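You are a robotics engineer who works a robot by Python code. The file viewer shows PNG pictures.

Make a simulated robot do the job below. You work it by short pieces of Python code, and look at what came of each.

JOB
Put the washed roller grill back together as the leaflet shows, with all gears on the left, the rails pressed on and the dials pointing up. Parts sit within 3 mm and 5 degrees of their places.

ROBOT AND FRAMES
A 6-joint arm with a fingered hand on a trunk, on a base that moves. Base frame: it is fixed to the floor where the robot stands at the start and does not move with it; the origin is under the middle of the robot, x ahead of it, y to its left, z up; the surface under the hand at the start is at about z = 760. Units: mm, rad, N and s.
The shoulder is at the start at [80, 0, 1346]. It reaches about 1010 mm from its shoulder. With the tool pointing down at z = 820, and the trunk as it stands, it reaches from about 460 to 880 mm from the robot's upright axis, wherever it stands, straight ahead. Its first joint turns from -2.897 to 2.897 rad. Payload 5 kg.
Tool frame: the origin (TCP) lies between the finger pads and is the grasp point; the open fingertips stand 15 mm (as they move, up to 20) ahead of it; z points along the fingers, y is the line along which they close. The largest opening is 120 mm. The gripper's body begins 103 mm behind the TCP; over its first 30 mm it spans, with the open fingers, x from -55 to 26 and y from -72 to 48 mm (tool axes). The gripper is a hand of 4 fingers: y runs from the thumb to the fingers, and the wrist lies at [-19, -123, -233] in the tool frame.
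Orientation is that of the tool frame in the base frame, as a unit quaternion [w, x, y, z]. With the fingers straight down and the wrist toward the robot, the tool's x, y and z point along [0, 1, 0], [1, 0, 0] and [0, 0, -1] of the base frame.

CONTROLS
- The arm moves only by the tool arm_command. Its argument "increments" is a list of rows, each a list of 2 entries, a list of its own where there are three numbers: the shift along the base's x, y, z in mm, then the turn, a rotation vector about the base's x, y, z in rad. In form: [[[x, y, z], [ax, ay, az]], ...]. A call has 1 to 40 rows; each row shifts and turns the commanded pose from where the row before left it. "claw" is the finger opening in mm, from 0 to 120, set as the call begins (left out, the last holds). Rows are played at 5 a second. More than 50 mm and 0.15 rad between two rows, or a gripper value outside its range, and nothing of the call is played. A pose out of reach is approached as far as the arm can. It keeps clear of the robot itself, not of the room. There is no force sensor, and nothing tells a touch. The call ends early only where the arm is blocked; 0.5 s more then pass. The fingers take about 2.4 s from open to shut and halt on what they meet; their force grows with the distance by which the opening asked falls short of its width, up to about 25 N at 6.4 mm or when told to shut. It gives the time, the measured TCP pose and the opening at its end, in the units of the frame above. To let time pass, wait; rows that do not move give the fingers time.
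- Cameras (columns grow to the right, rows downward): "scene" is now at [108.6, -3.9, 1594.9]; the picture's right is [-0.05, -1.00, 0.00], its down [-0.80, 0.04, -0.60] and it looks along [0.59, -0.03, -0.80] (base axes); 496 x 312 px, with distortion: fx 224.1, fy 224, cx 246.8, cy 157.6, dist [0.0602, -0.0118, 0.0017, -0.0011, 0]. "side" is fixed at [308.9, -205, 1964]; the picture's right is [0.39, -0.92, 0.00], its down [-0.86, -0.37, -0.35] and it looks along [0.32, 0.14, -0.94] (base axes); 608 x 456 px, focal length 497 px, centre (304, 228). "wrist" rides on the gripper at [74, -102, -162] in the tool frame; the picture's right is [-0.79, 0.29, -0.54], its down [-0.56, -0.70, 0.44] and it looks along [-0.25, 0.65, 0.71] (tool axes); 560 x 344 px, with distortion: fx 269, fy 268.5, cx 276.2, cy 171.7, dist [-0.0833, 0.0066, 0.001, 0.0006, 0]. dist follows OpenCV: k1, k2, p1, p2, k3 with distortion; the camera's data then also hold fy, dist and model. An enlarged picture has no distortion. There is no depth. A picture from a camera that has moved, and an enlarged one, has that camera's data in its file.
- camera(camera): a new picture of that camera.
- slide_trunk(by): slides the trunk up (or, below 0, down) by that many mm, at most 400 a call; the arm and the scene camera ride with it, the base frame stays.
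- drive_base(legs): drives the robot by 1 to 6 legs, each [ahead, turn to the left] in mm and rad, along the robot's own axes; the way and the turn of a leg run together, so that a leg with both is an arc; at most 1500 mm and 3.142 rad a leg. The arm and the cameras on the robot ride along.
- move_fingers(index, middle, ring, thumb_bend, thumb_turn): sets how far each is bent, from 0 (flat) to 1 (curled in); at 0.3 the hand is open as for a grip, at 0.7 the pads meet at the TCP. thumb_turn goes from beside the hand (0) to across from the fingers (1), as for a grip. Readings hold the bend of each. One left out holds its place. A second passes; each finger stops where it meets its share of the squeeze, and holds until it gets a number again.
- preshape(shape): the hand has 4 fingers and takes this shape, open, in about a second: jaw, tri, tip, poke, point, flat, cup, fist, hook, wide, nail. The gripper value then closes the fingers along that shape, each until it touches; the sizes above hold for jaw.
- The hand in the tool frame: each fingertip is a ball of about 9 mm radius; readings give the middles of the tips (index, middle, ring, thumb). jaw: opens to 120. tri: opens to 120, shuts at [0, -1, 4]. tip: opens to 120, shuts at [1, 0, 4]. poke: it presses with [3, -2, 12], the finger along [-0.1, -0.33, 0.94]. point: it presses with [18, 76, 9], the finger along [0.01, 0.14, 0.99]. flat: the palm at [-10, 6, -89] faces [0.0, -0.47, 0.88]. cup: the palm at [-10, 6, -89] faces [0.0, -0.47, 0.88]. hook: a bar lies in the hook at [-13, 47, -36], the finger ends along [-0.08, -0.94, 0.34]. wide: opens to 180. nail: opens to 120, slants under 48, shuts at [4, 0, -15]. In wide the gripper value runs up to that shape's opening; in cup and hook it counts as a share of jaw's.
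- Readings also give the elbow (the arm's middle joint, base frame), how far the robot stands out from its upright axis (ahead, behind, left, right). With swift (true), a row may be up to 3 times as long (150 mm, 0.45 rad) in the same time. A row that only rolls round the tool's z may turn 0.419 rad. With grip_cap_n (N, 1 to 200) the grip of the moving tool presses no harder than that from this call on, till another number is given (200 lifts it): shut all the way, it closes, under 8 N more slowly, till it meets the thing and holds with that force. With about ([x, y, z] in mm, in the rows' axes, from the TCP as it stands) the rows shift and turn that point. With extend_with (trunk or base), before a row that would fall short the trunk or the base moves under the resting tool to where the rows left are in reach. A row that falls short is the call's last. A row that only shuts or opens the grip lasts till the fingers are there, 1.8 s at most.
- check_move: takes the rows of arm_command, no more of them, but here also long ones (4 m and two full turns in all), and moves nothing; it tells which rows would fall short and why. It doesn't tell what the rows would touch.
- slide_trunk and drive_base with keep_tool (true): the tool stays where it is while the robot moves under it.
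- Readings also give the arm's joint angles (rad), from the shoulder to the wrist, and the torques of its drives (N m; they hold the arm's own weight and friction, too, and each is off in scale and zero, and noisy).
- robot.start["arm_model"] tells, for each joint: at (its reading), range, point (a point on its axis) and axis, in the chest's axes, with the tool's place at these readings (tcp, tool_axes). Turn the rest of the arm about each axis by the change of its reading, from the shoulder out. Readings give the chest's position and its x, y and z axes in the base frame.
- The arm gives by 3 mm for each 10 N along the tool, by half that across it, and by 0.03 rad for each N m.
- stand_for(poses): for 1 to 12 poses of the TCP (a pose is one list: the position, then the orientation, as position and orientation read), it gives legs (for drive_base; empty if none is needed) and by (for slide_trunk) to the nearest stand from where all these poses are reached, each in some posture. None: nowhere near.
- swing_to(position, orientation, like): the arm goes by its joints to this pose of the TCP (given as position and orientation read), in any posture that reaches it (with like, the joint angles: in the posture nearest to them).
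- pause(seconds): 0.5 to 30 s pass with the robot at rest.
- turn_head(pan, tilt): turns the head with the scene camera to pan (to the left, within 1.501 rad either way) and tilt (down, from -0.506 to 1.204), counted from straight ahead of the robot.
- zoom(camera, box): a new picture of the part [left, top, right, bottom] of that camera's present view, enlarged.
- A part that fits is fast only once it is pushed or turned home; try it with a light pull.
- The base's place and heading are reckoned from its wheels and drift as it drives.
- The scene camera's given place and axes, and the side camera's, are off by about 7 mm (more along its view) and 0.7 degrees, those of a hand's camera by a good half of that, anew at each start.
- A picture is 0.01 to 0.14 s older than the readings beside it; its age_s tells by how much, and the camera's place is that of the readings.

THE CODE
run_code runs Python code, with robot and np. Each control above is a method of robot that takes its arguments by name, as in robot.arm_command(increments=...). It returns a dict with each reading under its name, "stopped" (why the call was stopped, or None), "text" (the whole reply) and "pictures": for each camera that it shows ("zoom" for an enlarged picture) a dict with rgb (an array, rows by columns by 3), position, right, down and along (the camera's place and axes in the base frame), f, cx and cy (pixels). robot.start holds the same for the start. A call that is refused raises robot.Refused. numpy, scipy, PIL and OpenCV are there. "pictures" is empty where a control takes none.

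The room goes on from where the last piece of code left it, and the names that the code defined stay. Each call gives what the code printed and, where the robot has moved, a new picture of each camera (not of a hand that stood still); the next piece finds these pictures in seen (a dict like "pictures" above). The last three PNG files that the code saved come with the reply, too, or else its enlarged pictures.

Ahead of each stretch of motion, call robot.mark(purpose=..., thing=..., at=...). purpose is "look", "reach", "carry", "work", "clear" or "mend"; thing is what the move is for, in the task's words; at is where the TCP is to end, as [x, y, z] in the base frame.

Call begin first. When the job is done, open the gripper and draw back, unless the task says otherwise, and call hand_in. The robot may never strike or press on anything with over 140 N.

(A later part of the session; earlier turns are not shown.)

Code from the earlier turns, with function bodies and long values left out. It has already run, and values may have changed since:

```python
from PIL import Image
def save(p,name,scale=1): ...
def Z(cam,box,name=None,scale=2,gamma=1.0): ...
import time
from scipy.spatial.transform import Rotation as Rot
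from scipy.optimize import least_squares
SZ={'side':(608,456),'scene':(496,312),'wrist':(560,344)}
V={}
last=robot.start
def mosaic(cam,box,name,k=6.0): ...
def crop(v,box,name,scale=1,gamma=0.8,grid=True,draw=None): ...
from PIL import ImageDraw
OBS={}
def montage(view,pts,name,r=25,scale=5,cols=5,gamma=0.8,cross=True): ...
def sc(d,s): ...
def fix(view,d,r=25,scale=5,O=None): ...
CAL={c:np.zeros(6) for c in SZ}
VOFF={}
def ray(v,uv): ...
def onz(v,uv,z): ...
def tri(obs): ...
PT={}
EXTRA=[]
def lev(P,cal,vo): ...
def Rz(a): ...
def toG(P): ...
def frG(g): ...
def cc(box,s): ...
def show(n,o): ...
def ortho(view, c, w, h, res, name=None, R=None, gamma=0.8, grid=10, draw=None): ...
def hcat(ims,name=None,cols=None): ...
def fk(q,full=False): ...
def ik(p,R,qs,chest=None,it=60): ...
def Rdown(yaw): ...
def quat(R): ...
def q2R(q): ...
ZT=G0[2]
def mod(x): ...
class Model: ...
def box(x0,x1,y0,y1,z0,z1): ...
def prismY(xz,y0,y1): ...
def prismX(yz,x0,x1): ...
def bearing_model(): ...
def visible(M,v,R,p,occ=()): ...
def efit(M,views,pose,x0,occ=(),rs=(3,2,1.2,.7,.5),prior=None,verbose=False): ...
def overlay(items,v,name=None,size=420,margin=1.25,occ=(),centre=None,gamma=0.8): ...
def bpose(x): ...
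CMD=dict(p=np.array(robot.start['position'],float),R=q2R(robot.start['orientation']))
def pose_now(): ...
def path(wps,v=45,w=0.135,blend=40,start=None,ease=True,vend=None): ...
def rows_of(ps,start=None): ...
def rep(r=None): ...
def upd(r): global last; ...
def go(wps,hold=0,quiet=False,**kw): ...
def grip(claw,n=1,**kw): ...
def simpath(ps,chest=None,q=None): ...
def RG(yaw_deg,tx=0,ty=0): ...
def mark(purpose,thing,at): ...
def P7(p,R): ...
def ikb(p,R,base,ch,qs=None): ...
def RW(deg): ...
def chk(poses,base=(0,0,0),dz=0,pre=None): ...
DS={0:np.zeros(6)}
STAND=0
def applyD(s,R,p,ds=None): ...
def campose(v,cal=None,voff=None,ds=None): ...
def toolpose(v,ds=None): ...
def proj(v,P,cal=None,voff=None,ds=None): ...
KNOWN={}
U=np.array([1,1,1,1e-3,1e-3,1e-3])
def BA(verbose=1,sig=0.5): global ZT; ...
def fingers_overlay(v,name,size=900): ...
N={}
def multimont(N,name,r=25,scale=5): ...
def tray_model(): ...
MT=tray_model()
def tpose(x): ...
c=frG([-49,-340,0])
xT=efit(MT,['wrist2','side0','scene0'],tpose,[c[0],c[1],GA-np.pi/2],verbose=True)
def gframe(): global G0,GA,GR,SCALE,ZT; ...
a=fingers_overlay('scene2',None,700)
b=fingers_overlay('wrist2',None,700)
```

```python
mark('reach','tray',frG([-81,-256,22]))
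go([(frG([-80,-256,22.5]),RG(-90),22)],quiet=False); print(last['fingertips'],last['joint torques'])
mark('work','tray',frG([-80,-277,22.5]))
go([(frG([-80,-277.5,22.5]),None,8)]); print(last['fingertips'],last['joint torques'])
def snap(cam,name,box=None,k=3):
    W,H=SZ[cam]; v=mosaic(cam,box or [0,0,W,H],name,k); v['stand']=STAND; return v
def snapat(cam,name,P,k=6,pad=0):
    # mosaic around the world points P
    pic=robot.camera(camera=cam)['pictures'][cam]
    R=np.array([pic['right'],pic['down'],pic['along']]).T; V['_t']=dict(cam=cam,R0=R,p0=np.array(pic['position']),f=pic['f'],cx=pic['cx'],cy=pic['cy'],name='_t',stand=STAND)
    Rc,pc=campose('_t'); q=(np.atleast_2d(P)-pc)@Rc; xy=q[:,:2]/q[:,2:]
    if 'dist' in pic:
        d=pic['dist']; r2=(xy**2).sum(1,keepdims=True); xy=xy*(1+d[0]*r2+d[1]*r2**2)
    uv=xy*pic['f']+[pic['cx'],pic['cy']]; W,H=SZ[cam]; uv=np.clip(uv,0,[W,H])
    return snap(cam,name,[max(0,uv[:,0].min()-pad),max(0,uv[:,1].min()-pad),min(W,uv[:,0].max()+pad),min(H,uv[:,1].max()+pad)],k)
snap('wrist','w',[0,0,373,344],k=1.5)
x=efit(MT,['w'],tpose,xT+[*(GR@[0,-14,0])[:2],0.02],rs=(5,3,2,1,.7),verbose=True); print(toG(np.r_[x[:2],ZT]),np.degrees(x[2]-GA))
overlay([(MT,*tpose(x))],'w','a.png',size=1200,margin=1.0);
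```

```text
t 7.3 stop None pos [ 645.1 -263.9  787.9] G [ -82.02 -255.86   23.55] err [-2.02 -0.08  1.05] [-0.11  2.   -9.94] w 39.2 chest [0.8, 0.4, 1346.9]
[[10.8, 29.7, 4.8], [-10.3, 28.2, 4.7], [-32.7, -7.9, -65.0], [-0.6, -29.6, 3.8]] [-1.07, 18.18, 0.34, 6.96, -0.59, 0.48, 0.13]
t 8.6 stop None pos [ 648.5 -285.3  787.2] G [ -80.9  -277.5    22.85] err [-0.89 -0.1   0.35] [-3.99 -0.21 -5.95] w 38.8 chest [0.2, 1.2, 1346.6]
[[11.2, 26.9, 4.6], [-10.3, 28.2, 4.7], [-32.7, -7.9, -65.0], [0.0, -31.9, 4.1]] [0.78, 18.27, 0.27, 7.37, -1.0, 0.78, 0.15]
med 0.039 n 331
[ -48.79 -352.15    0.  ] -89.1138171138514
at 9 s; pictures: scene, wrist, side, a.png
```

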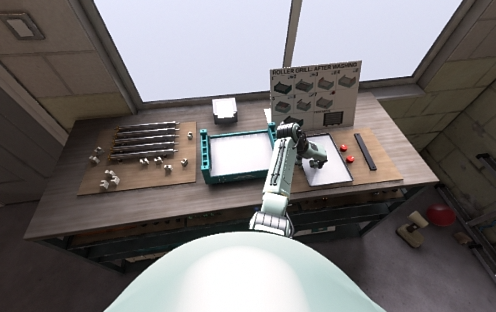

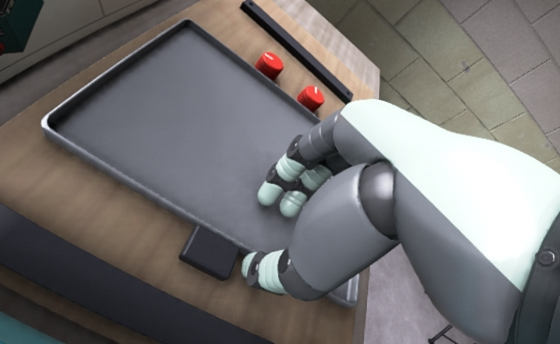

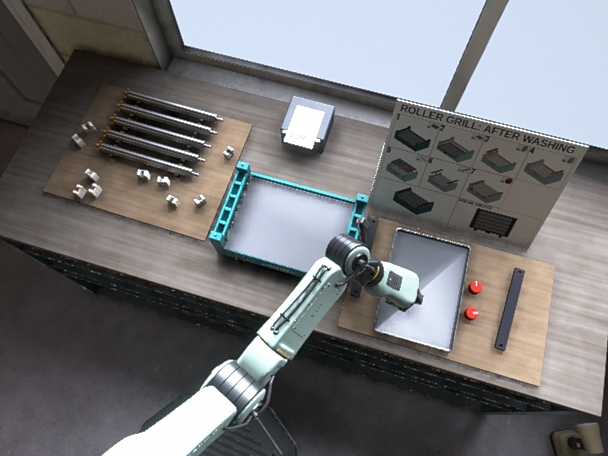

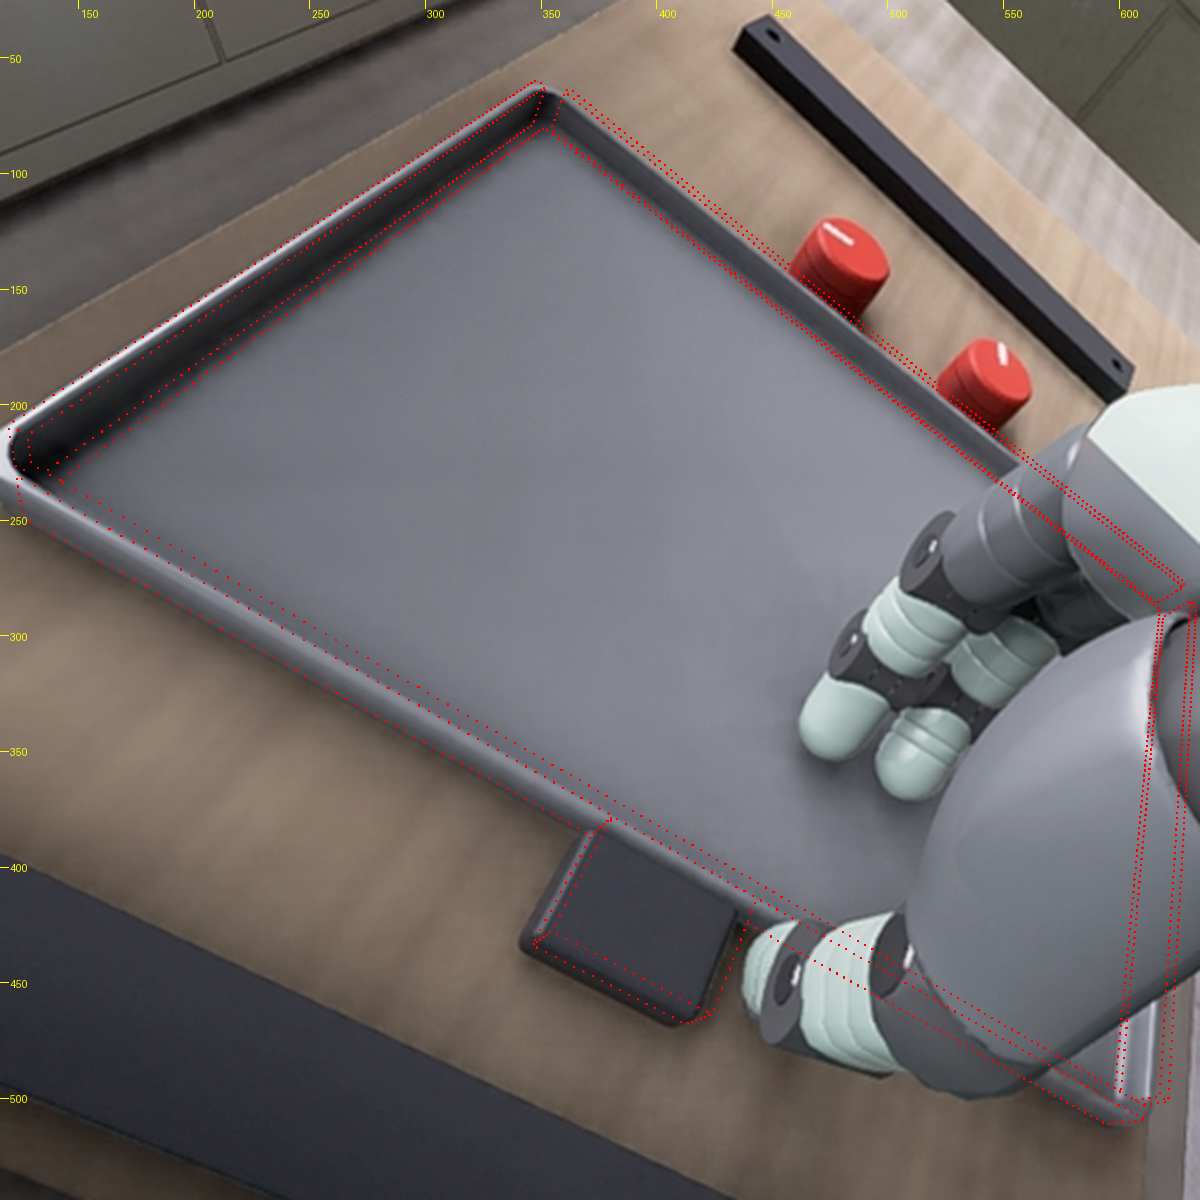

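```python
snapat('wrist','w',frG([[-100,-200,18],[-10,-200,18],[-10,-310,18],[-100,-310,18]]),k=3)
ortho('w',frG([-49,-250,18]),110,110,9,'a.png',R=GR,gamma=.6); fingers_overlay('w','b.png');
```

```text
[291, 58, 674, 441] 2.349869451697128 [[502.24 139.79]
 [563.81 177.11]
 [806.31 262.02]
 [463.67 359.53]]
at 9 s; pictures: a.png, b.png
```

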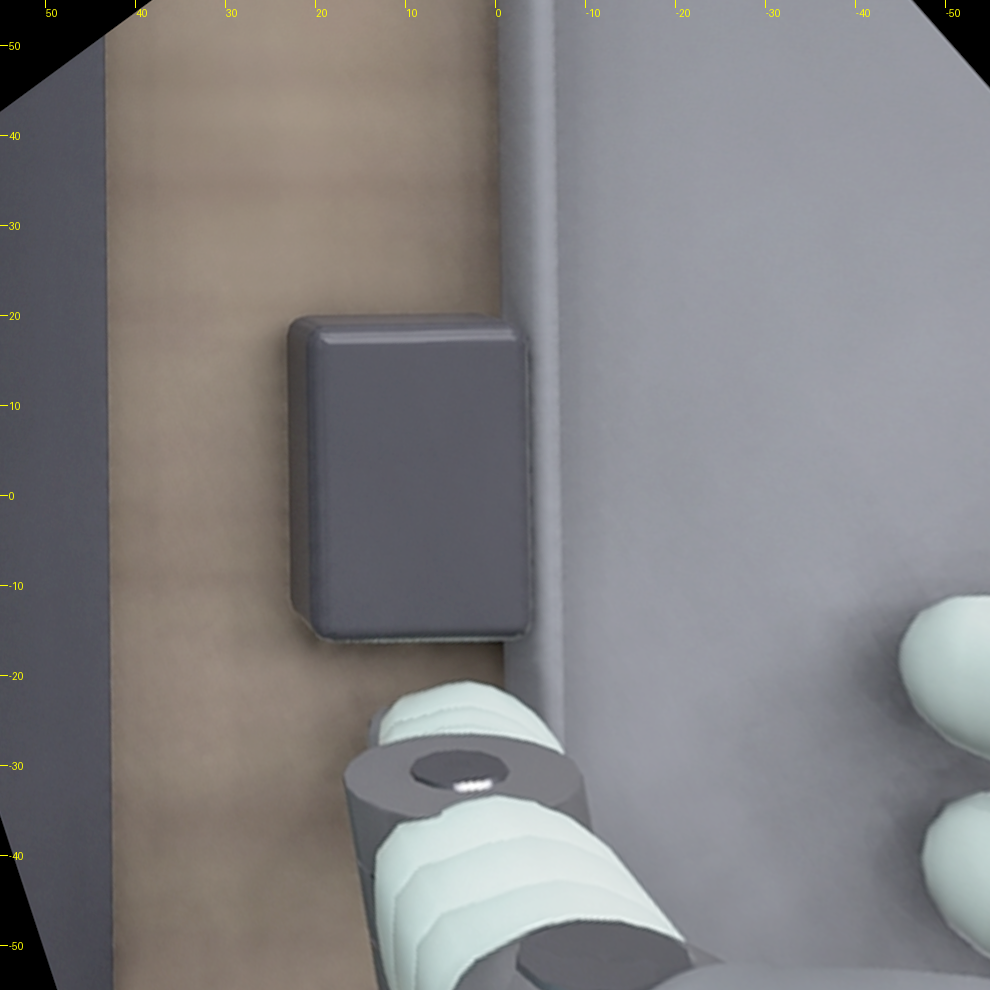

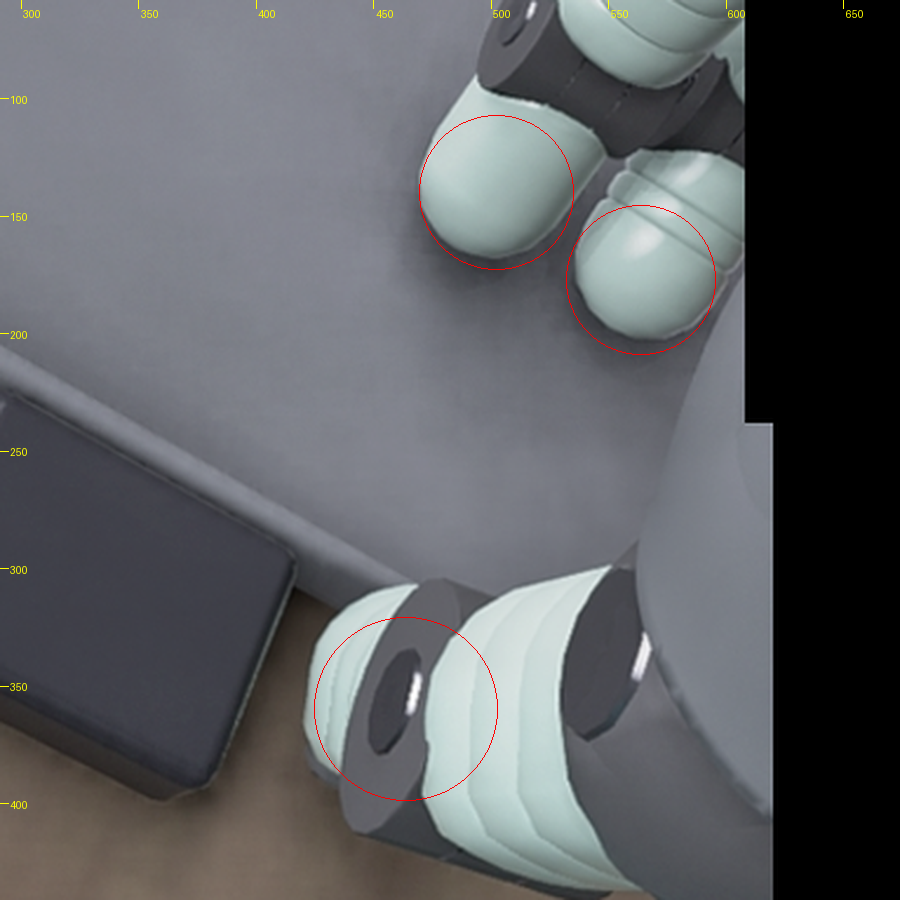

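```python
r=robot.camera(camera='wrist'); print({k:v for k,v in r.items() if k not in('pictures','text')})
upd(r); rep()
Rt,pt=q2R(r['orientation']),np.array(r['position']); pic=r['pictures']['wrist']; Rc=np.array([pic['right'],pic['down'],pic['along']]).T
print((pic['position']-pt)@Rt, Rot.from_matrix(Rt.T@Rc).as_rotvec()*1e3)
for v in('wrist0','wrist1','wrist2','w'):
    s=V[v]['state']; Rt,pt=q2R(s['orientation']),np.array(s['position']); print(v,(V[v]['p0']-pt)@Rt,Rot.from_matrix(Rt.T@V[v]['R0']).as_rotvec()*1e3)
r=robot.zoom(camera='wrist',box=[0,0,100,100]); print({k:v for k,v in r.items() if k not in('pictures','text')})
```

```text
{'stopped': None, 'taken': ''}
Traceback (most recent call last):
  File "code34", line 3, in <module>
    upd(r); rep()
            ~~~^^
  File "code19", line 35, in rep
    r=r or last; p,R=pose_now()
                     ~~~~~~~~^^
  File "code19", line 4, in pose_now
    def pose_now(): return np.array(last['position'],float),q2R(last['orientation'])
                                    ~~~~^^^^^^^^^^^^
KeyError: 'position'
at 9 s; pictures: none, as the robot has not moved
```

```python
last=dict(V['w']['state'])
for v in('wrist0','wrist1','wrist2','w'):
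    s=V[v]['state']; Rt,pt=q2R(s['orientation']),np.array(s['position']); print(v,(V[v]['p0']-pt)@Rt,Rot.from_matrix(Rt.T@V[v]['R0']).as_rotvec()*1e3,s['orientation'])
r=robot.check_move(increments=[[[0,0,0],[0,0,0]]]); print({k:v for k,v in r.items() if k not in('pictures',)}, list(r['pictures']))
for i in range(2):
    pic=robot.camera(camera='wrist')['pictures']['wrist']; print({k:list(v) if hasattr(v,'__len__') and k!='model' else v for k,v in pic.items() if k!='rgb'})
print(V['w']['p0'])
```

```text
wrist0 [  73.69 -101.49 -162.8 ] [-609.8   838.73 2457.43] [0.0, 0.706, 0.708, 0.0]
wrist1 [  73.03 -101.96 -159.9 ] [-608.98  838.45 2452.86] [0.0, 0.921, 0.39, 0.0]
wrist2 [  72.61 -102.48 -163.27] [-607.37  839.64 2450.68] [0.0, 0.999, 0.048, -0.002]
w [  74.17 -100.85 -162.42] [-607.79  838.17 2454.63] [0.002, 0.999, 0.05, 0.0]
{'stopped': None, 'text': 'every row is in reach\nfingertips at the last pose, as now bent (base frame): [[662.0, -312.0, 782.0], [641.0, -316.0, 782.0], [615.0, -282.0, 852.0], [645.0, -254.0, 783.0]]', 'every row is in reach': '', 'fingertips at the last pose, as now bent (base frame)': [[662.0, -312.0, 782.0], [641.0, -316.0, 782.0], [615.0, -282.0, 852.0], [645.0, -254.0, 783.0]]} []
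{'position': [np.float64(712.2), np.float64(-176.9), np.float64(949.2)], 'right': [np.float64(-0.7572), np.float64(-0.3632), np.float64(0.5428)], 'down': [np.float64(-0.6261), np.float64(0.6401), np.float64(-0.4452)], 'along': [np.float64(-0.1858), np.float64(-0.677), np.float64(-0.7122)], 'f': 269.0, 'cx': 276.2, 'cy': 171.7, 'fy': 268.5, 'dist': [np.float64(-0.0833), np.float64(0.0066), np.float64(0.001), np.float64(0.0006), np.float64(0.0)], 'model': 'radial', 'age_s': 0.041}
{'position': [np.float64(712.2), np.float64(-176.9), np.float64(949.2)], 'right': [np.float64(-0.7572), np.float64(-0.3632), np.float64(0.5428)], 'down': [np.float64(-0.6261), np.float64(0.6401), np.float64(-0.4452)], 'along': [np.float64(-0.1858), np.float64(-0.677), np.float64(-0.7122)], 'f': 269.0, 'cx': 276.2, 'cy': 171.7, 'fy': 268.5, 'dist': [np.float64(-0.0833), np.float64(0.0066), np.float64(0.001), np.float64(0.0006), np.float64(0.0)], 'model': 'radial', 'age_s': 0.041}
[ 712.2 -176.9  949.2]
at 9 s; pictures: scene, wrist, side
```

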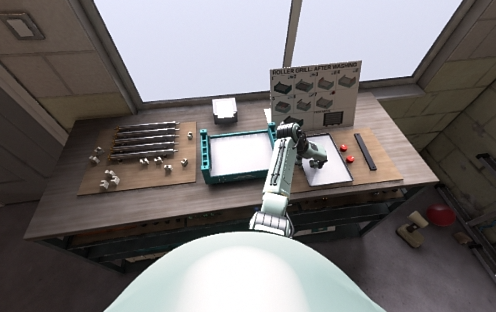

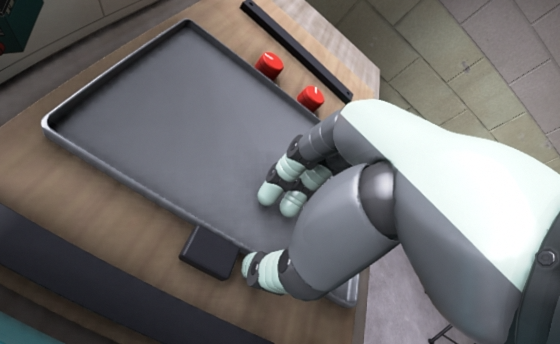

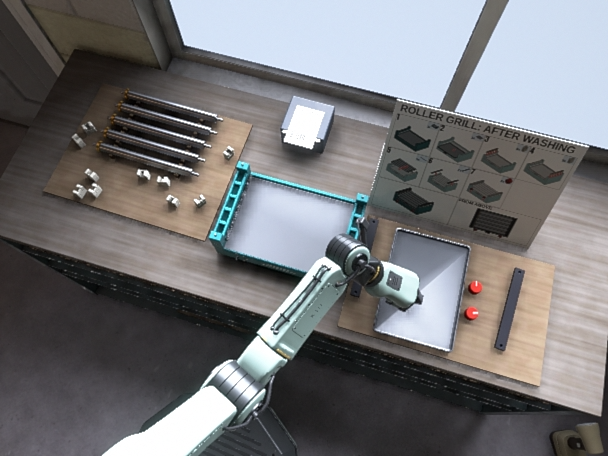

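```python
MP=np.array([73.8,-101.7,-162.3]); MR=Rot.from_rotvec(np.array([-608.5,838.7,2455.0])*1e-3).as_matrix()
def picR(pic):
    R=np.array([pic['right'],pic['down'],pic['along']]).T; U_,_,Vt=np.linalg.svd(R); return U_@Vt
def tool_from_cam(Rc,pc):
    R=Rc@MR.T; return R,np.asarray(pc)-R@MP
PAIRS=[]
def upd(r):
    global last; last=r
    if 'wrist' in r.get('pictures',{}):
        pic=r['pictures']['wrist']; Rt,pt=q2R(r['orientation']),np.array(r['position'])
        PAIRS.append(np.r_[(pic['position']-pt)@Rt,Rot.from_matrix(Rt.T@picR(pic)).as_rotvec()*1e3])
    return r
def settle(t=1.0):
    global TOOL
    time.sleep(t); pic=robot.camera(camera='wrist')['pictures']['wrist']; TOOL=tool_from_cam(picR(pic),pic['position'])
    return applyD(STAND,*TOOL)
def toolpose(v,ds=None):
    if isinstance(v,str): v=V[v]
    return applyD(v.get('stand',0),*v['tool'],ds)
for n,v in V.items():
    if n[-1] in'012': w=V['wrist'+n[-1]]; v['tool']=tool_from_cam(w['R0'],w['p0'])
def snap(cam,name,box=None,k=3):
    W,H=SZ[cam]; v=mosaic(cam,box or [0,0,W,H],name,k); v['stand']=STAND; v['tool']=TOOL; return v
for i in'012': print(V['wrist'+i]['tool'][1],V['wrist'+i]['state']['position'])
R,p=settle(0); print(p,CMD['p'],toG(p))
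BA()
```

```text
[ 568.14  434.25 1073.1 ] [568.1, 434.6, 1072.6]
[646.45 -28.98 947.29] [647.1, -28.5, 949.6]
[ 647.57 -269.72  822.3 ] [648.5, -270.0, 821.2]
[ 649.04 -286.06  787.26] [ 649.39 -285.2   786.85] [ -80.44 -278.32   22.91]
side0 rms 0.17 {}
scene0 rms 0.31 {}
wrist0 rms 0.93 {'aR3': (0.9, 1.6), 'aL1': (-2.5, -0.2)}
wrist1 rms 0.43 {}
side1 rms 0.13 {}
scene1 rms 0.26 {}
wrist2 rms 0.36 {}
side2 rms 0.1 {}
scene2 rms 0.19 {}
wrist1 known err mm [ 0.25 -0.13]
wrist1 known err mm [-0.4   0.62]
wrist1 known err mm [1.35 1.28]
side [ 0.62 -0.32  5.12  2.02 -1.88  7.57] sd [1.52 1.8  1.82 1.5  1.32 1.84]
scene [-0.39  8.35  4.69 -1.29 -9.08 -7.99] sd [1.   1.39 1.46 1.41 1.55 1.74]
wrist [ 1.21 -1.53 -1.73 -4.71  2.09 -2.9 ] sd [0.78 0.78 1.74 1.84 1.72 1.66]
scene0 [ 0.05  0.02 -0.06 -0.11 -0.26  0.15]
wrist0 [ 0.04 -0.02 -0.08 -0.47  0.43  1.08]
wrist1 [-0.06  0.06  0.43 -0.63 -0.46 -0.54]
scene1 [-0.04 -0.02  0.06  0.01 -0.15  0.04]
wrist2 [ 0.08 -0.1  -0.26  0.41 -0.37 -0.41]
scene2 [-0.03  0.01 -0.03  0.14  0.44  0.02]
{0.0: array([-0.13, -0.06, -0.1 ]), 3.9: array([0.41, 0.14, 0.17]), 6.4: array([-0.32,  0.01, -0.06])}
T1 [  -3.47  -24.76 -150.13] [0.91 1.11 2.31]
T2 [  -3.6     0.13 -132.37] [0.99 1.14 2.35]
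T3 [ -27.9     0.13 -132.27] [0.96 1.11 2.35]
T4 [ -27.7   -24.74 -149.96] [0.89 1.09 2.32]
pBL [778.19 158.82 885.84] [1.01 1.22 1.71]
pBR [ 810.07 -141.51  885.78] [0.91 1.34 1.7 ]
pFL [589.13 138.81 885.86] [0.72 0.91 1.7 ]
pFR [ 621.01 -161.32  885.82] [0.67 1.04 1.71]
G [699.6   -1.3  762.28] 6.045563345086638
at 9 s; pictures: none, as the robot has not moved
```

```python
Rg=RG(-89.3,-2)
mark('reach','tray',frG([-47.5,-244.5,18.6]))
go([(frG([-80,-243.5,25]),Rg,14),(frG([-47.5,-244,24]),Rg,14),(frG([-47.5,-244.5,18.6]),Rg,5)],claw=32,blend=7)
print(last['fingertips'],last['joint torques'])
R,p=settle(); print(toG(p),p-CMD['p'],PAIRS)
snapat('wrist','w',frG([[-100,-200,18],[-10,-200,18],[-10,-290,18],[-100,-290,18]]),k=3)
ortho('w',frG([-49,-250,18]),110,110,9,'a.png',R=GR,gamma=.6); fingers_overlay('w','b.png');
```

```text
t 10.4 stop None pos [ 677.  -249.9  786.8] G [ -48.66 -244.83   24.52] err [-1.12 -0.45  5.92] [-8.67 -8.53 -3.5 ] w 32.3 chest [-1.7, 0.3, 1345.1]
[[11.5, 23.5, 4.9], [-10.2, 24.8, 4.8], [-32.7, -7.9, -65.0], [0.2, -27.3, 3.3]] [-1.97, 16.76, 0.41, 5.51, 0.41, 0.66, 0.09]
[ -49.68 -244.05   24.39] [-2.22  0.21  5.79] []
[121, 25, 478, 382] 2.5210084033613445 [[312.51 109.  ]
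 [376.09 146.87]
 [625.46 220.36]
 [287.25 300.3 ]]
at 10 s; pictures: scene, wrist, side, a.png, b.png
```

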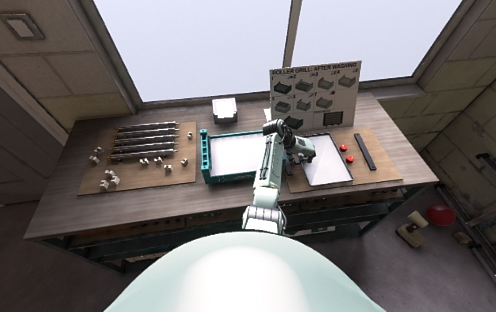

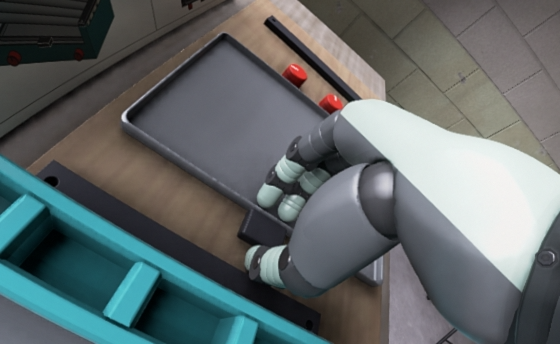

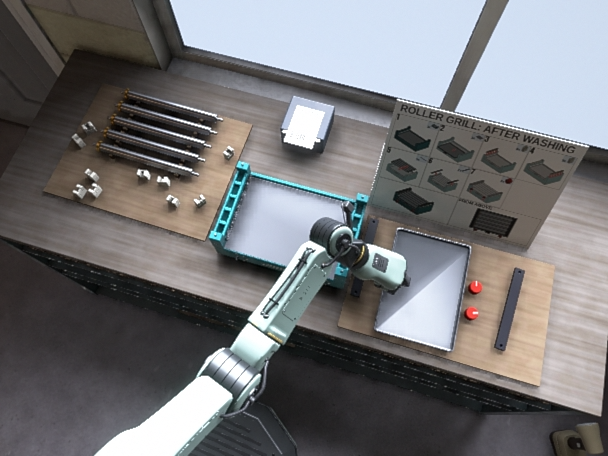

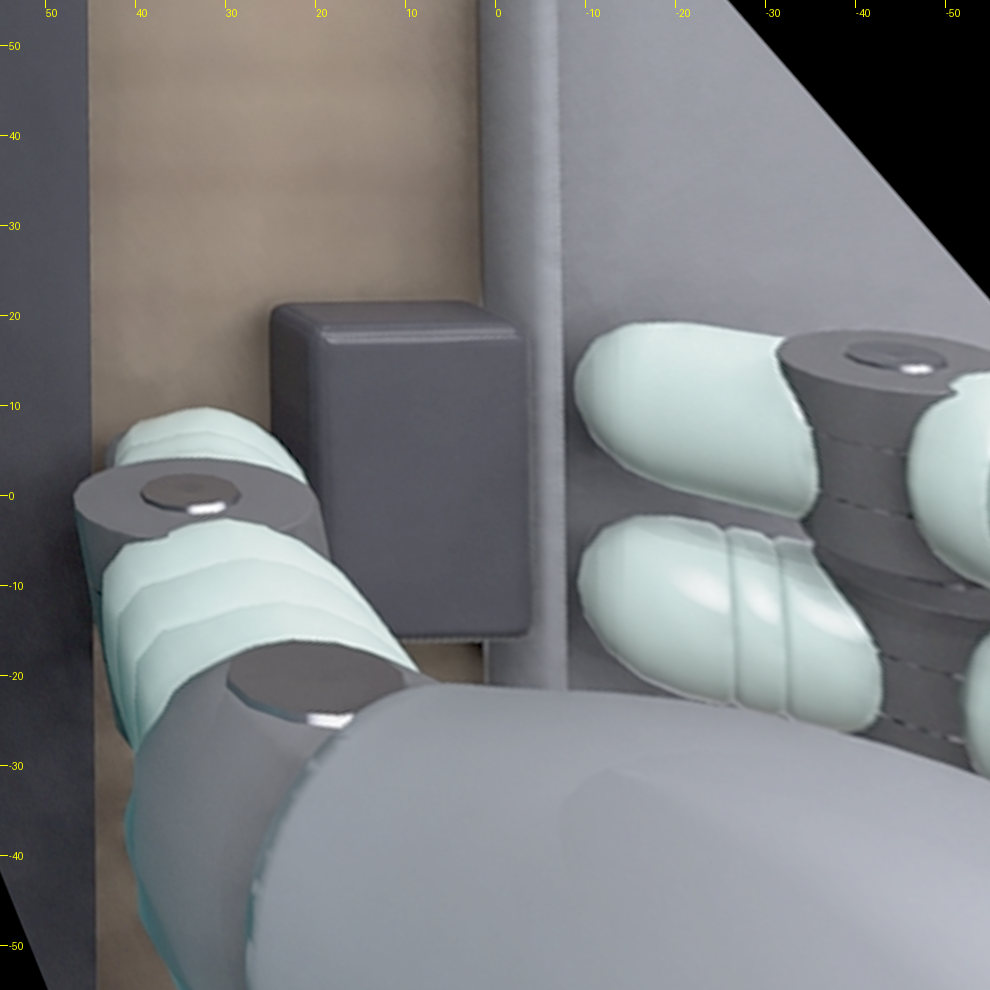

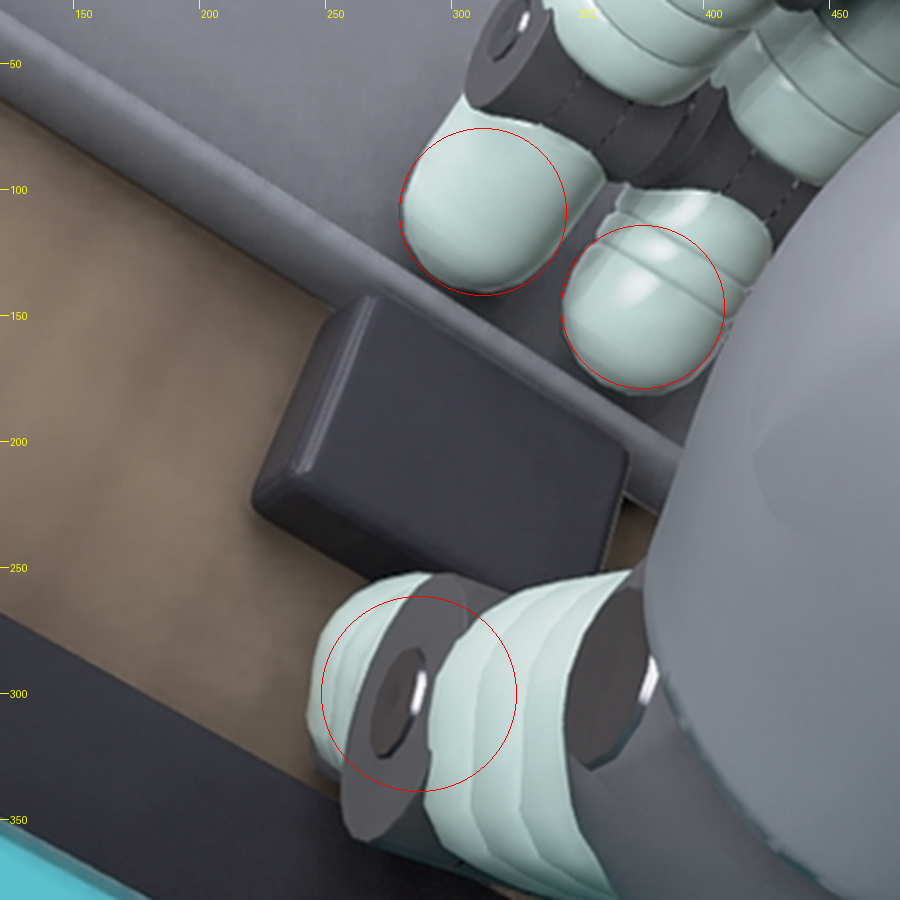

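```python
go([(frG([-47.5,-247.2,19.5]),Rg,3)],hold=1)
print(last['fingertips'],last['joint torques'],last['chest axes'], list(last['pictures']))
R,p=settle(); print(toG(p),p-CMD['p'],Rot.from_matrix(R@CMD['R'].T).as_rotvec()*1e3)
snapat('wrist','w',frG([[-100,-200,18],[-10,-200,18],[-10,-290,18],[-100,-290,18]]),k=3)
ortho('w',frG([-49,-250,18]),110,110,9,'a.png',R=GR,gamma=.6);
```

```text
t 11.2 stop None pos [ 679.2 -250.5  785.7] G [ -46.53 -245.66   23.42] err [0.8  1.63 3.92] [-4.68 -8.26 -1.5 ] w 32.1 chest [-1.5, 0.6, 1345.0]
[[10.8, 23.8, 5.0], [-12.1, 23.3, 4.8], [-32.7, -7.9, -65.0], [0.2, -27.3, 3.3]] [0.11, 17.53, 0.12, 5.72, 0.01, 0.58, 0.04] [[1.0, 0.0002, 0.0011], [-0.0002, 1.0, -0.0005], [-0.0011, 0.0005, 1.0]] []
[ -48.58 -246.92   24.  ] [-1.1   0.16  4.5 ] [-4.65 -6.78  0.08]
at 11 s; pictures: scene, wrist, side, a.png
```

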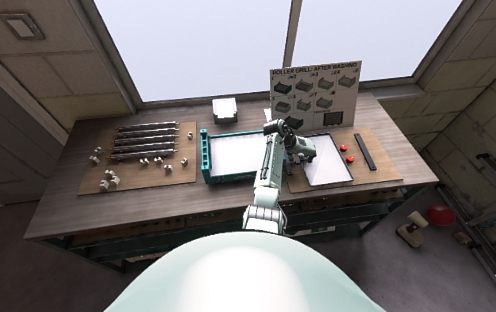

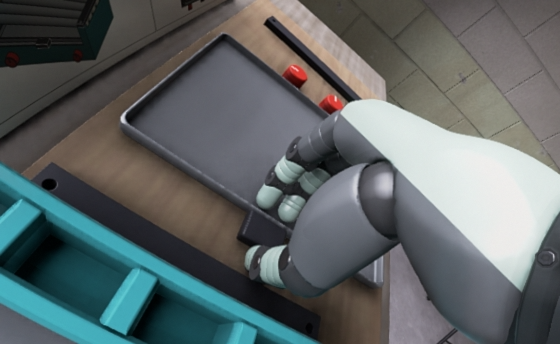

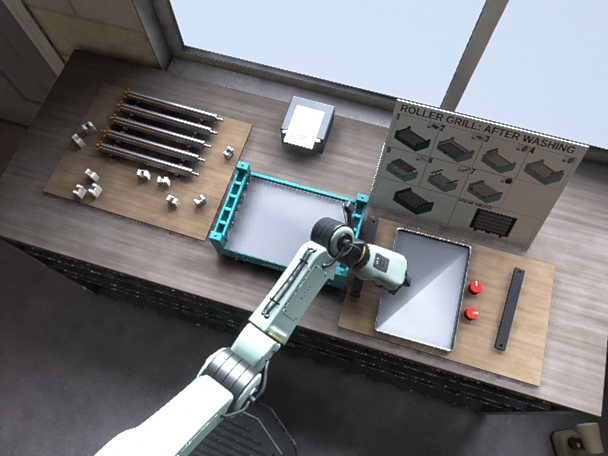

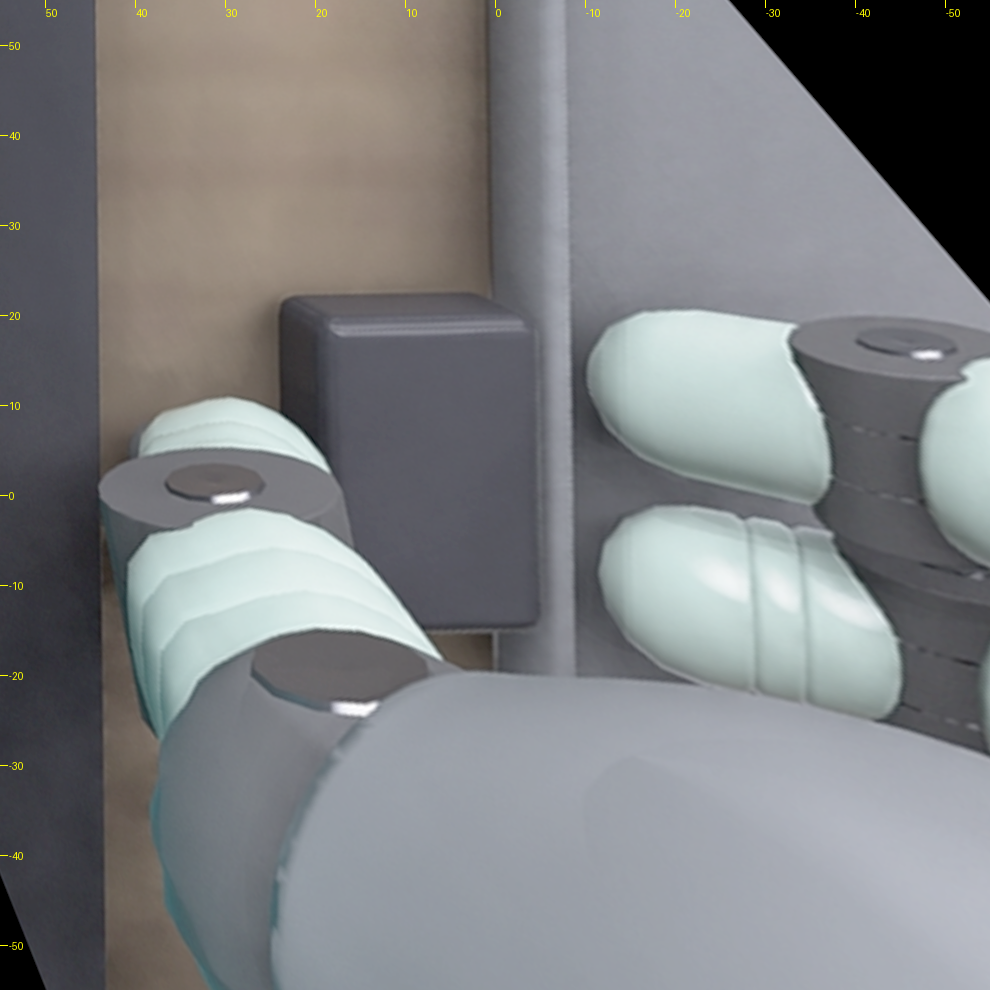

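```python
F=np.array(last['fingertips'])@R.T+p; Tw=np.array([PT[k] for k in('T1','T2','T3','T4')])@R.T+p
snapat('scene','scene3',np.r_[F,Tw],pad=6); snapat('side','side3',np.r_[F,Tw],pad=6); snap('wrist','wrist3',[0,0,400,344],k=3)
a=fingers_overlay('scene3',None,800); b=crop('side3',None,None,1.6); hcat([a,b],'a.png'); crop('wrist3',None,'b.png',1)
def predict(v,keys):
    R,t=toolpose(v); return {k:tuple(proj(v,R@PT[k]+t if k[0]=='T' else PT[k])) for k in keys}
N={'scene3':predict('scene3',['T1','T2','T3','T4']),'side3':predict('side3',['T1','T2','T3','T4']),'wrist3':predict('wrist3',['r1b','r1f','r2b','dAi','dBi','g4','mRbr'])}
multimont(N,'c.png')
```

```text
[179, 148, 302, 271] 6.504065040650406 [[272.53 199.98]
 [281.35 224.7 ]
 [263.19 197.53]
 [209.89 220.57]]
at 11 s; pictures: a.png, b.png, c.png
```

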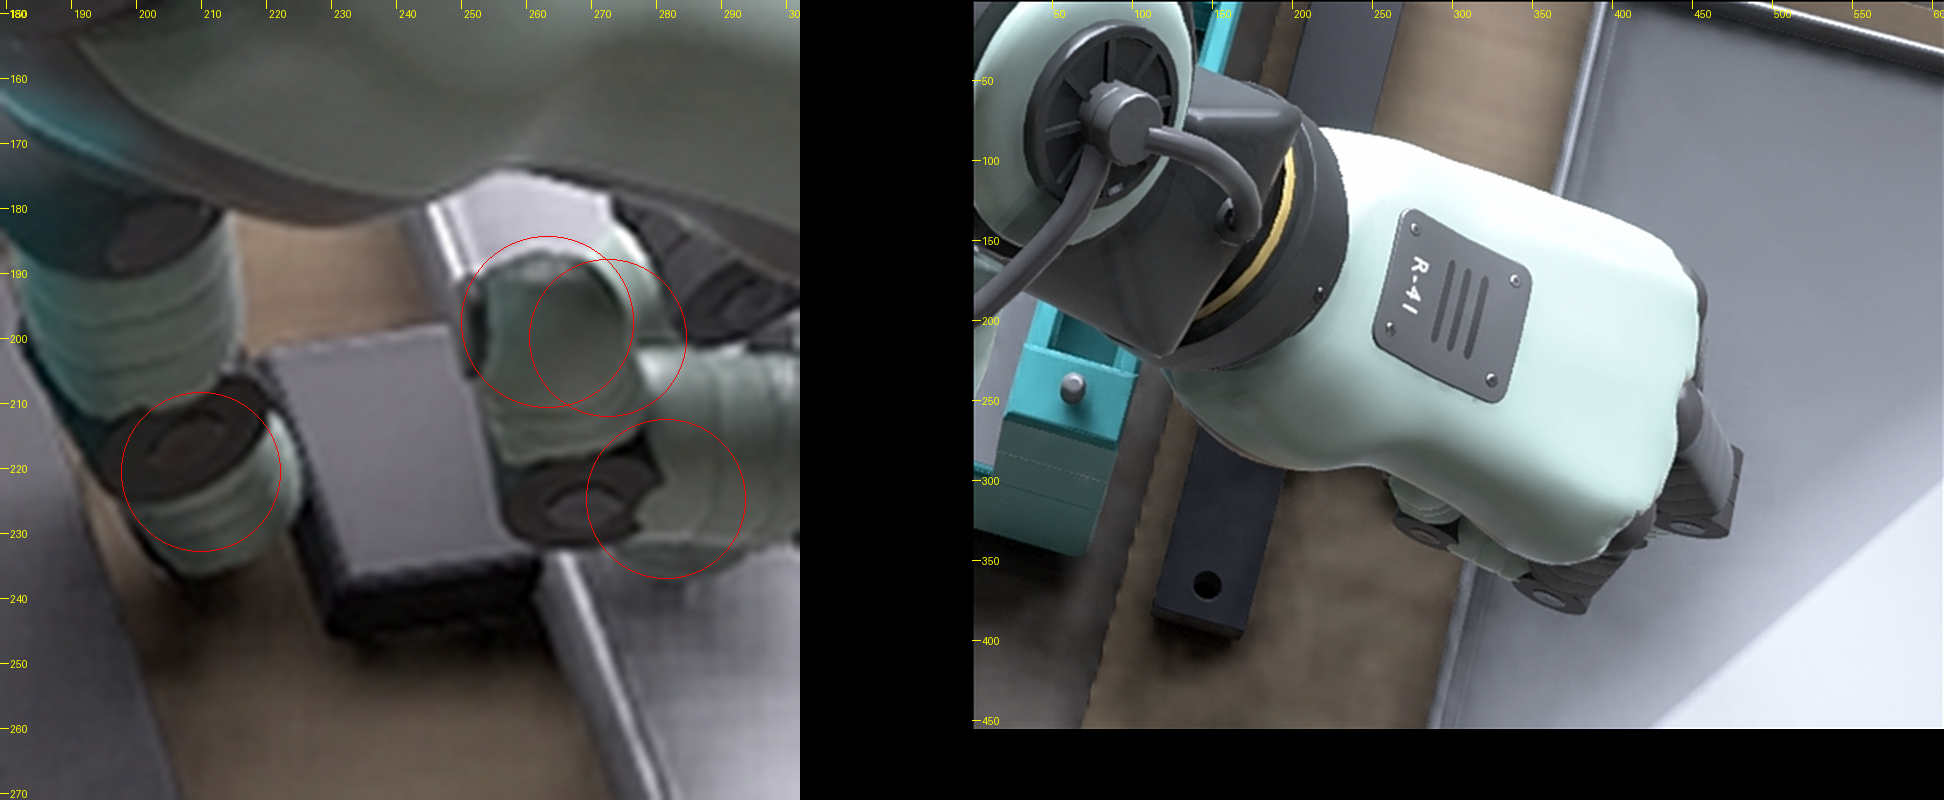

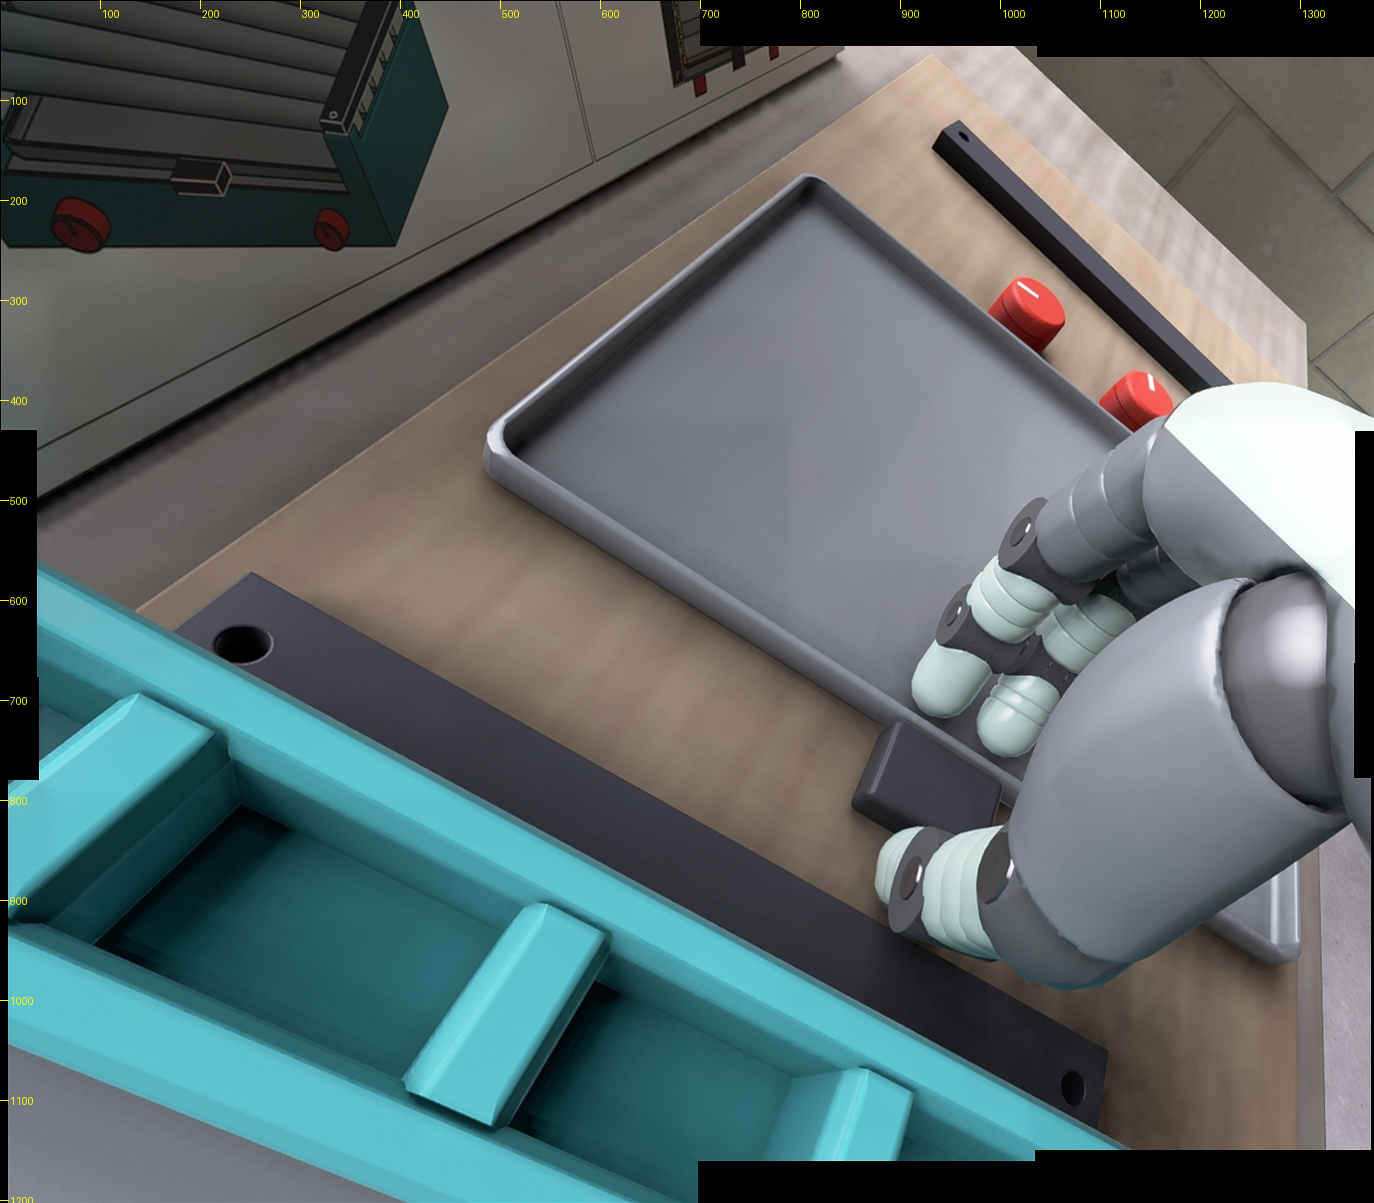

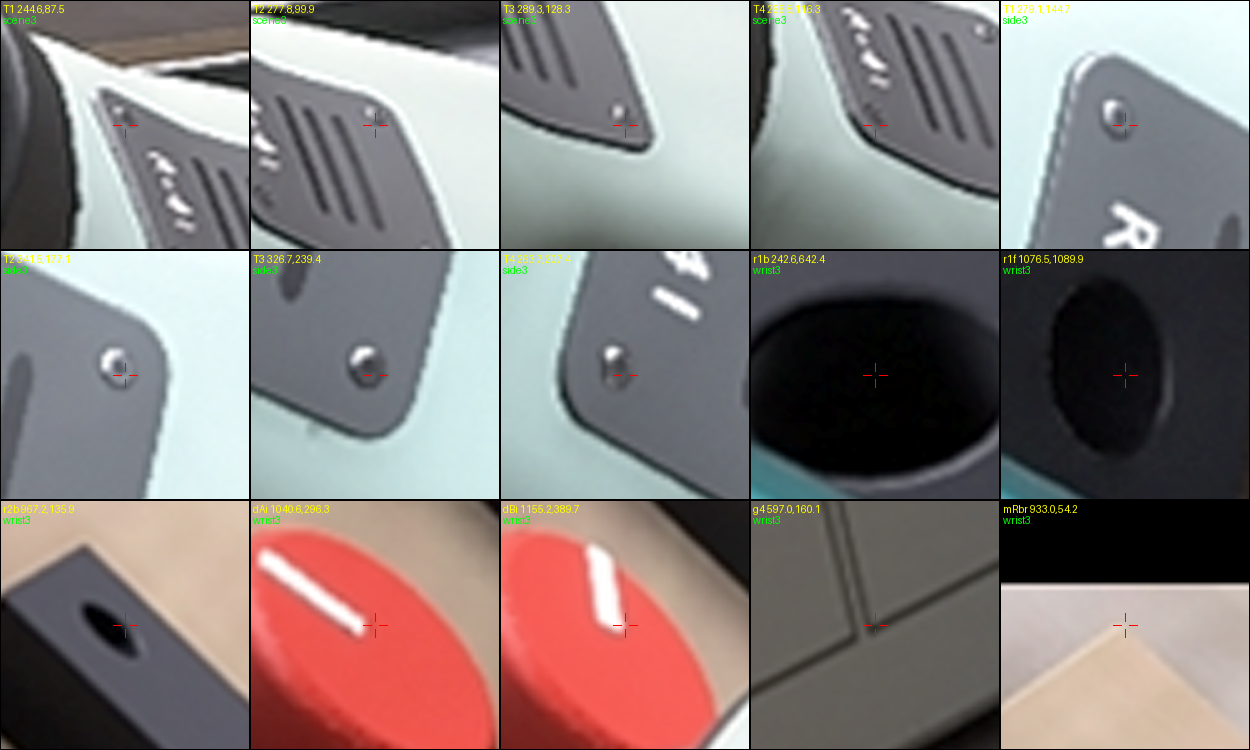

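```python
for v in N: OBS.setdefault(v,{}).update(N[v])
fix('scene3',dict(T1=(122,113),T2=(372,113),T3=(620,115),T4=(872,113)))
fix('side3',dict(T1=(1116,119),T2=(118,368),T3=(367,367),T4=(617,368)))
fix('wrist3',dict(r1b=(876,385),r1f=(1111,369),r2b=(112,630),dAi=(362,629),dBi=(611,626),g4=(863,634),mRbr=(1123,621)))
import inspect
src=inspect.getsource(BA) if False else None
VS=np.array([.5,.5,.5,.002,.002,.002])
def BA(verbose=1,sig=0.5):
    names=sorted({k for o in OBS.values() for k in o}); names=[k for k in names if sum(k in o for o in OBS.values())>=2]
    def init(k):
        if k in PT: return PT[k]
        return tri({v:o[k] for v,o in OBS.items() if k in o})
    P0=np.array([init(k) for k in names])
    cams=list(SZ); vs=[v for v in OBS if V[v]['cam']!='side']; ss=[s for s in DS if s>0]
    n1=18+6*len(vs); n2=n1+6*len(ss)
    def unpack(x):
        cal={c:x[6*i:6*i+6]*U for i,c in enumerate(cams)}
        vo={v:x[18+6*i:24+6*i]*U for i,v in enumerate(vs)}
        ds={0:np.zeros(6),**{s:x[n1+6*i:n1+6*i+6]*U for i,s in enumerate(ss)}}
        return cal,vo,ds,dict(zip(names,x[n2:].reshape(-1,3)))
    def tp(v,vo,ds):
        w='wrist'+v.lstrip('abcdefghijklmnopqrstuvwxyz'); o=vo[w]
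        return applyD(V[v].get('stand',0),*tool_from_cam(Rot.from_rotvec(o[3:]).as_matrix()@V[w]['R0'],V[w]['p0']+o[:3]),ds)
    def res(x,rep=False):
        cal,vo,ds,P=unpack(x); r=[]
        for v,o in OBS.items():
            ks=[k for k in o if k in P]
            if not ks: continue
            if any(k[0]=='T' for k in ks): R,t=tp(v,vo,ds)
            Q=np.array([R@P[k]+t if k[0]=='T' else P[k] for k in ks])
            e=proj(v,Q,cal,vo,ds)-np.array([o[k] for k in ks])
            s=sig*(2.0 if V[v]['cam']=='wrist' else 1)*np.array([2.5 if k[0]=='a' else 1 for k in ks])[:,None]
            r.append((e/s).ravel())
            if rep: print(v,'rms',np.sqrt((e**2).mean()).round(2),{k:tuple(float(b) for b in np.round(a,1)) for k,a in zip(ks,e) if np.abs(a).max()>1.5})
        for v,l in KNOWN.items():
            R,t=toolpose(v,ds)
            for p,uv,sg in l:
                e=(proj(v,R@np.array(p)+t,cal,{},ds)-uv)/V[v]['f']*200; r.append(e/sg)
                if rep: print(v,'known err mm',e)
        for c in cams: r.append(cal[c]/((0.6 if c=='wrist' else 1)*np.array([4,4,6,.007,.007,.007])))
        for v in vs: r.append(vo[v]/VS)
        for s in ss: r.append(ds[s]/np.array([15,15,.3,.0005,.0005,.03]))
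        for f in EXTRA: r.append(np.atleast_1d(f(P,cal,vo)).ravel())
        return np.concatenate(r)
    x0=np.concatenate([CAL[c]/U for c in cams]+[VOFF.get(v,np.zeros(6))/U for v in vs]+[DS[s]/U for s in ss]+[P0.ravel()])
    s=least_squares(res,x0,loss='soft_l1',f_scale=2.0)
    cal,vo,ds,P=unpack(s.x); CAL.update(cal); VOFF.update(vo); PT.update(P); DS.update(ds)
    gframe()
    if verbose:
        res(s.x,True)
        C=np.linalg.inv(s.jac.T@s.jac); sd=np.sqrt(np.diag(C))
        for i,c in enumerate(cams): print(c,s.x[6*i:6*i+6],'sd',sd[6*i:6*i+6])
        for v in vs: print(v,vo[v]/U)
        for i,k in enumerate(ss): print('stand',k,ds[k]/U,sd[n1+6*i:n1+6*i+6])
        for k,d in zip(names,sd[n2:].reshape(-1,3)):
            if verbose>1 or k in('pFL','pBR','T1'): print(k,P[k],d)
    print('G',G0,np.degrees(GA),SCALE)
BA()
EXTRA[:]=[lev,lambda P,c,v:(P['mRfl'][2]-770.2)/1.2]
BA(0); print(CAL['wrist']/U, toG(PT['pFL']))
```

```text
side0 rms 0.16 {}
scene0 rms 0.31 {}
wrist0 rms 0.88 {'aL1': (-2.4, -0.6)}
wrist1 rms 0.38 {}
side1 rms 0.16 {}
scene1 rms 0.23 {}
wrist2 rms 0.28 {}
side2 rms 0.1 {}
scene2 rms 0.21 {}
scene3 rms 0.14 {}
side3 rms 0.09 {}
wrist3 rms 0.29 {}
wrist1 known err mm [ 0.25 -0.16]
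wrist1 known err mm [-0.42  0.56]
wrist1 known err mm [1.41 1.14]
side [-0.86 -0.63  4.08  1.83 -0.95  7.77] sd [1.41 1.87 1.97 1.57 1.35 2.17]
scene [-1.38  8.42  3.86 -1.26 -8.22 -7.7 ] sd [1.13 1.46 1.65 1.67 1.97 2.28]
wrist [ 1.17 -1.61 -2.15 -5.07  2.32 -2.27] sd [0.78 0.76 1.97 1.82 1.87 2.02]
scene0 [ 0.08  0.06 -0.15  0.05 -0.32  0.19]
wrist0 [-0.11 -0.01 -0.31 -0.64 -0.15  1.91]
wrist1 [ 0.28  0.11  0.95 -0.51  0.82 -0.35]
scene1 [-0.11 -0.04  0.12 -0.13 -0.33  0.33]
wrist2 [-0.22 -0.33 -0.73  0.93 -1.58 -0.16]
scene2 [-0.   -0.01 -0.02  0.18  0.18  0.21]
scene3 [-0.03  0.01 -0.03  0.04  0.58  0.05]
wrist3 [ 0.11  0.18  0.3  -0.65  0.56 -1.41]
T1 [  -4.03  -25.52 -152.05] [0.88 1.16 2.44]
pBR [ 809.93 -141.27  886.17] [0.93 1.52 1.85]
pFL [588.92 139.27 886.26] [0.78 1.05 1.85]
G [699.41  -0.95 762.67] 6.028886505793723 302.03969594071765
G [699.07   0.18 765.18] 6.135103642117477 301.7464275331284
[ 1.69 -1.79 -4.48 -3.98  1.6  -3.4 ] [-95.08 150.89 123.44]
at 11 s; pictures: none, as the robot has not moved
```

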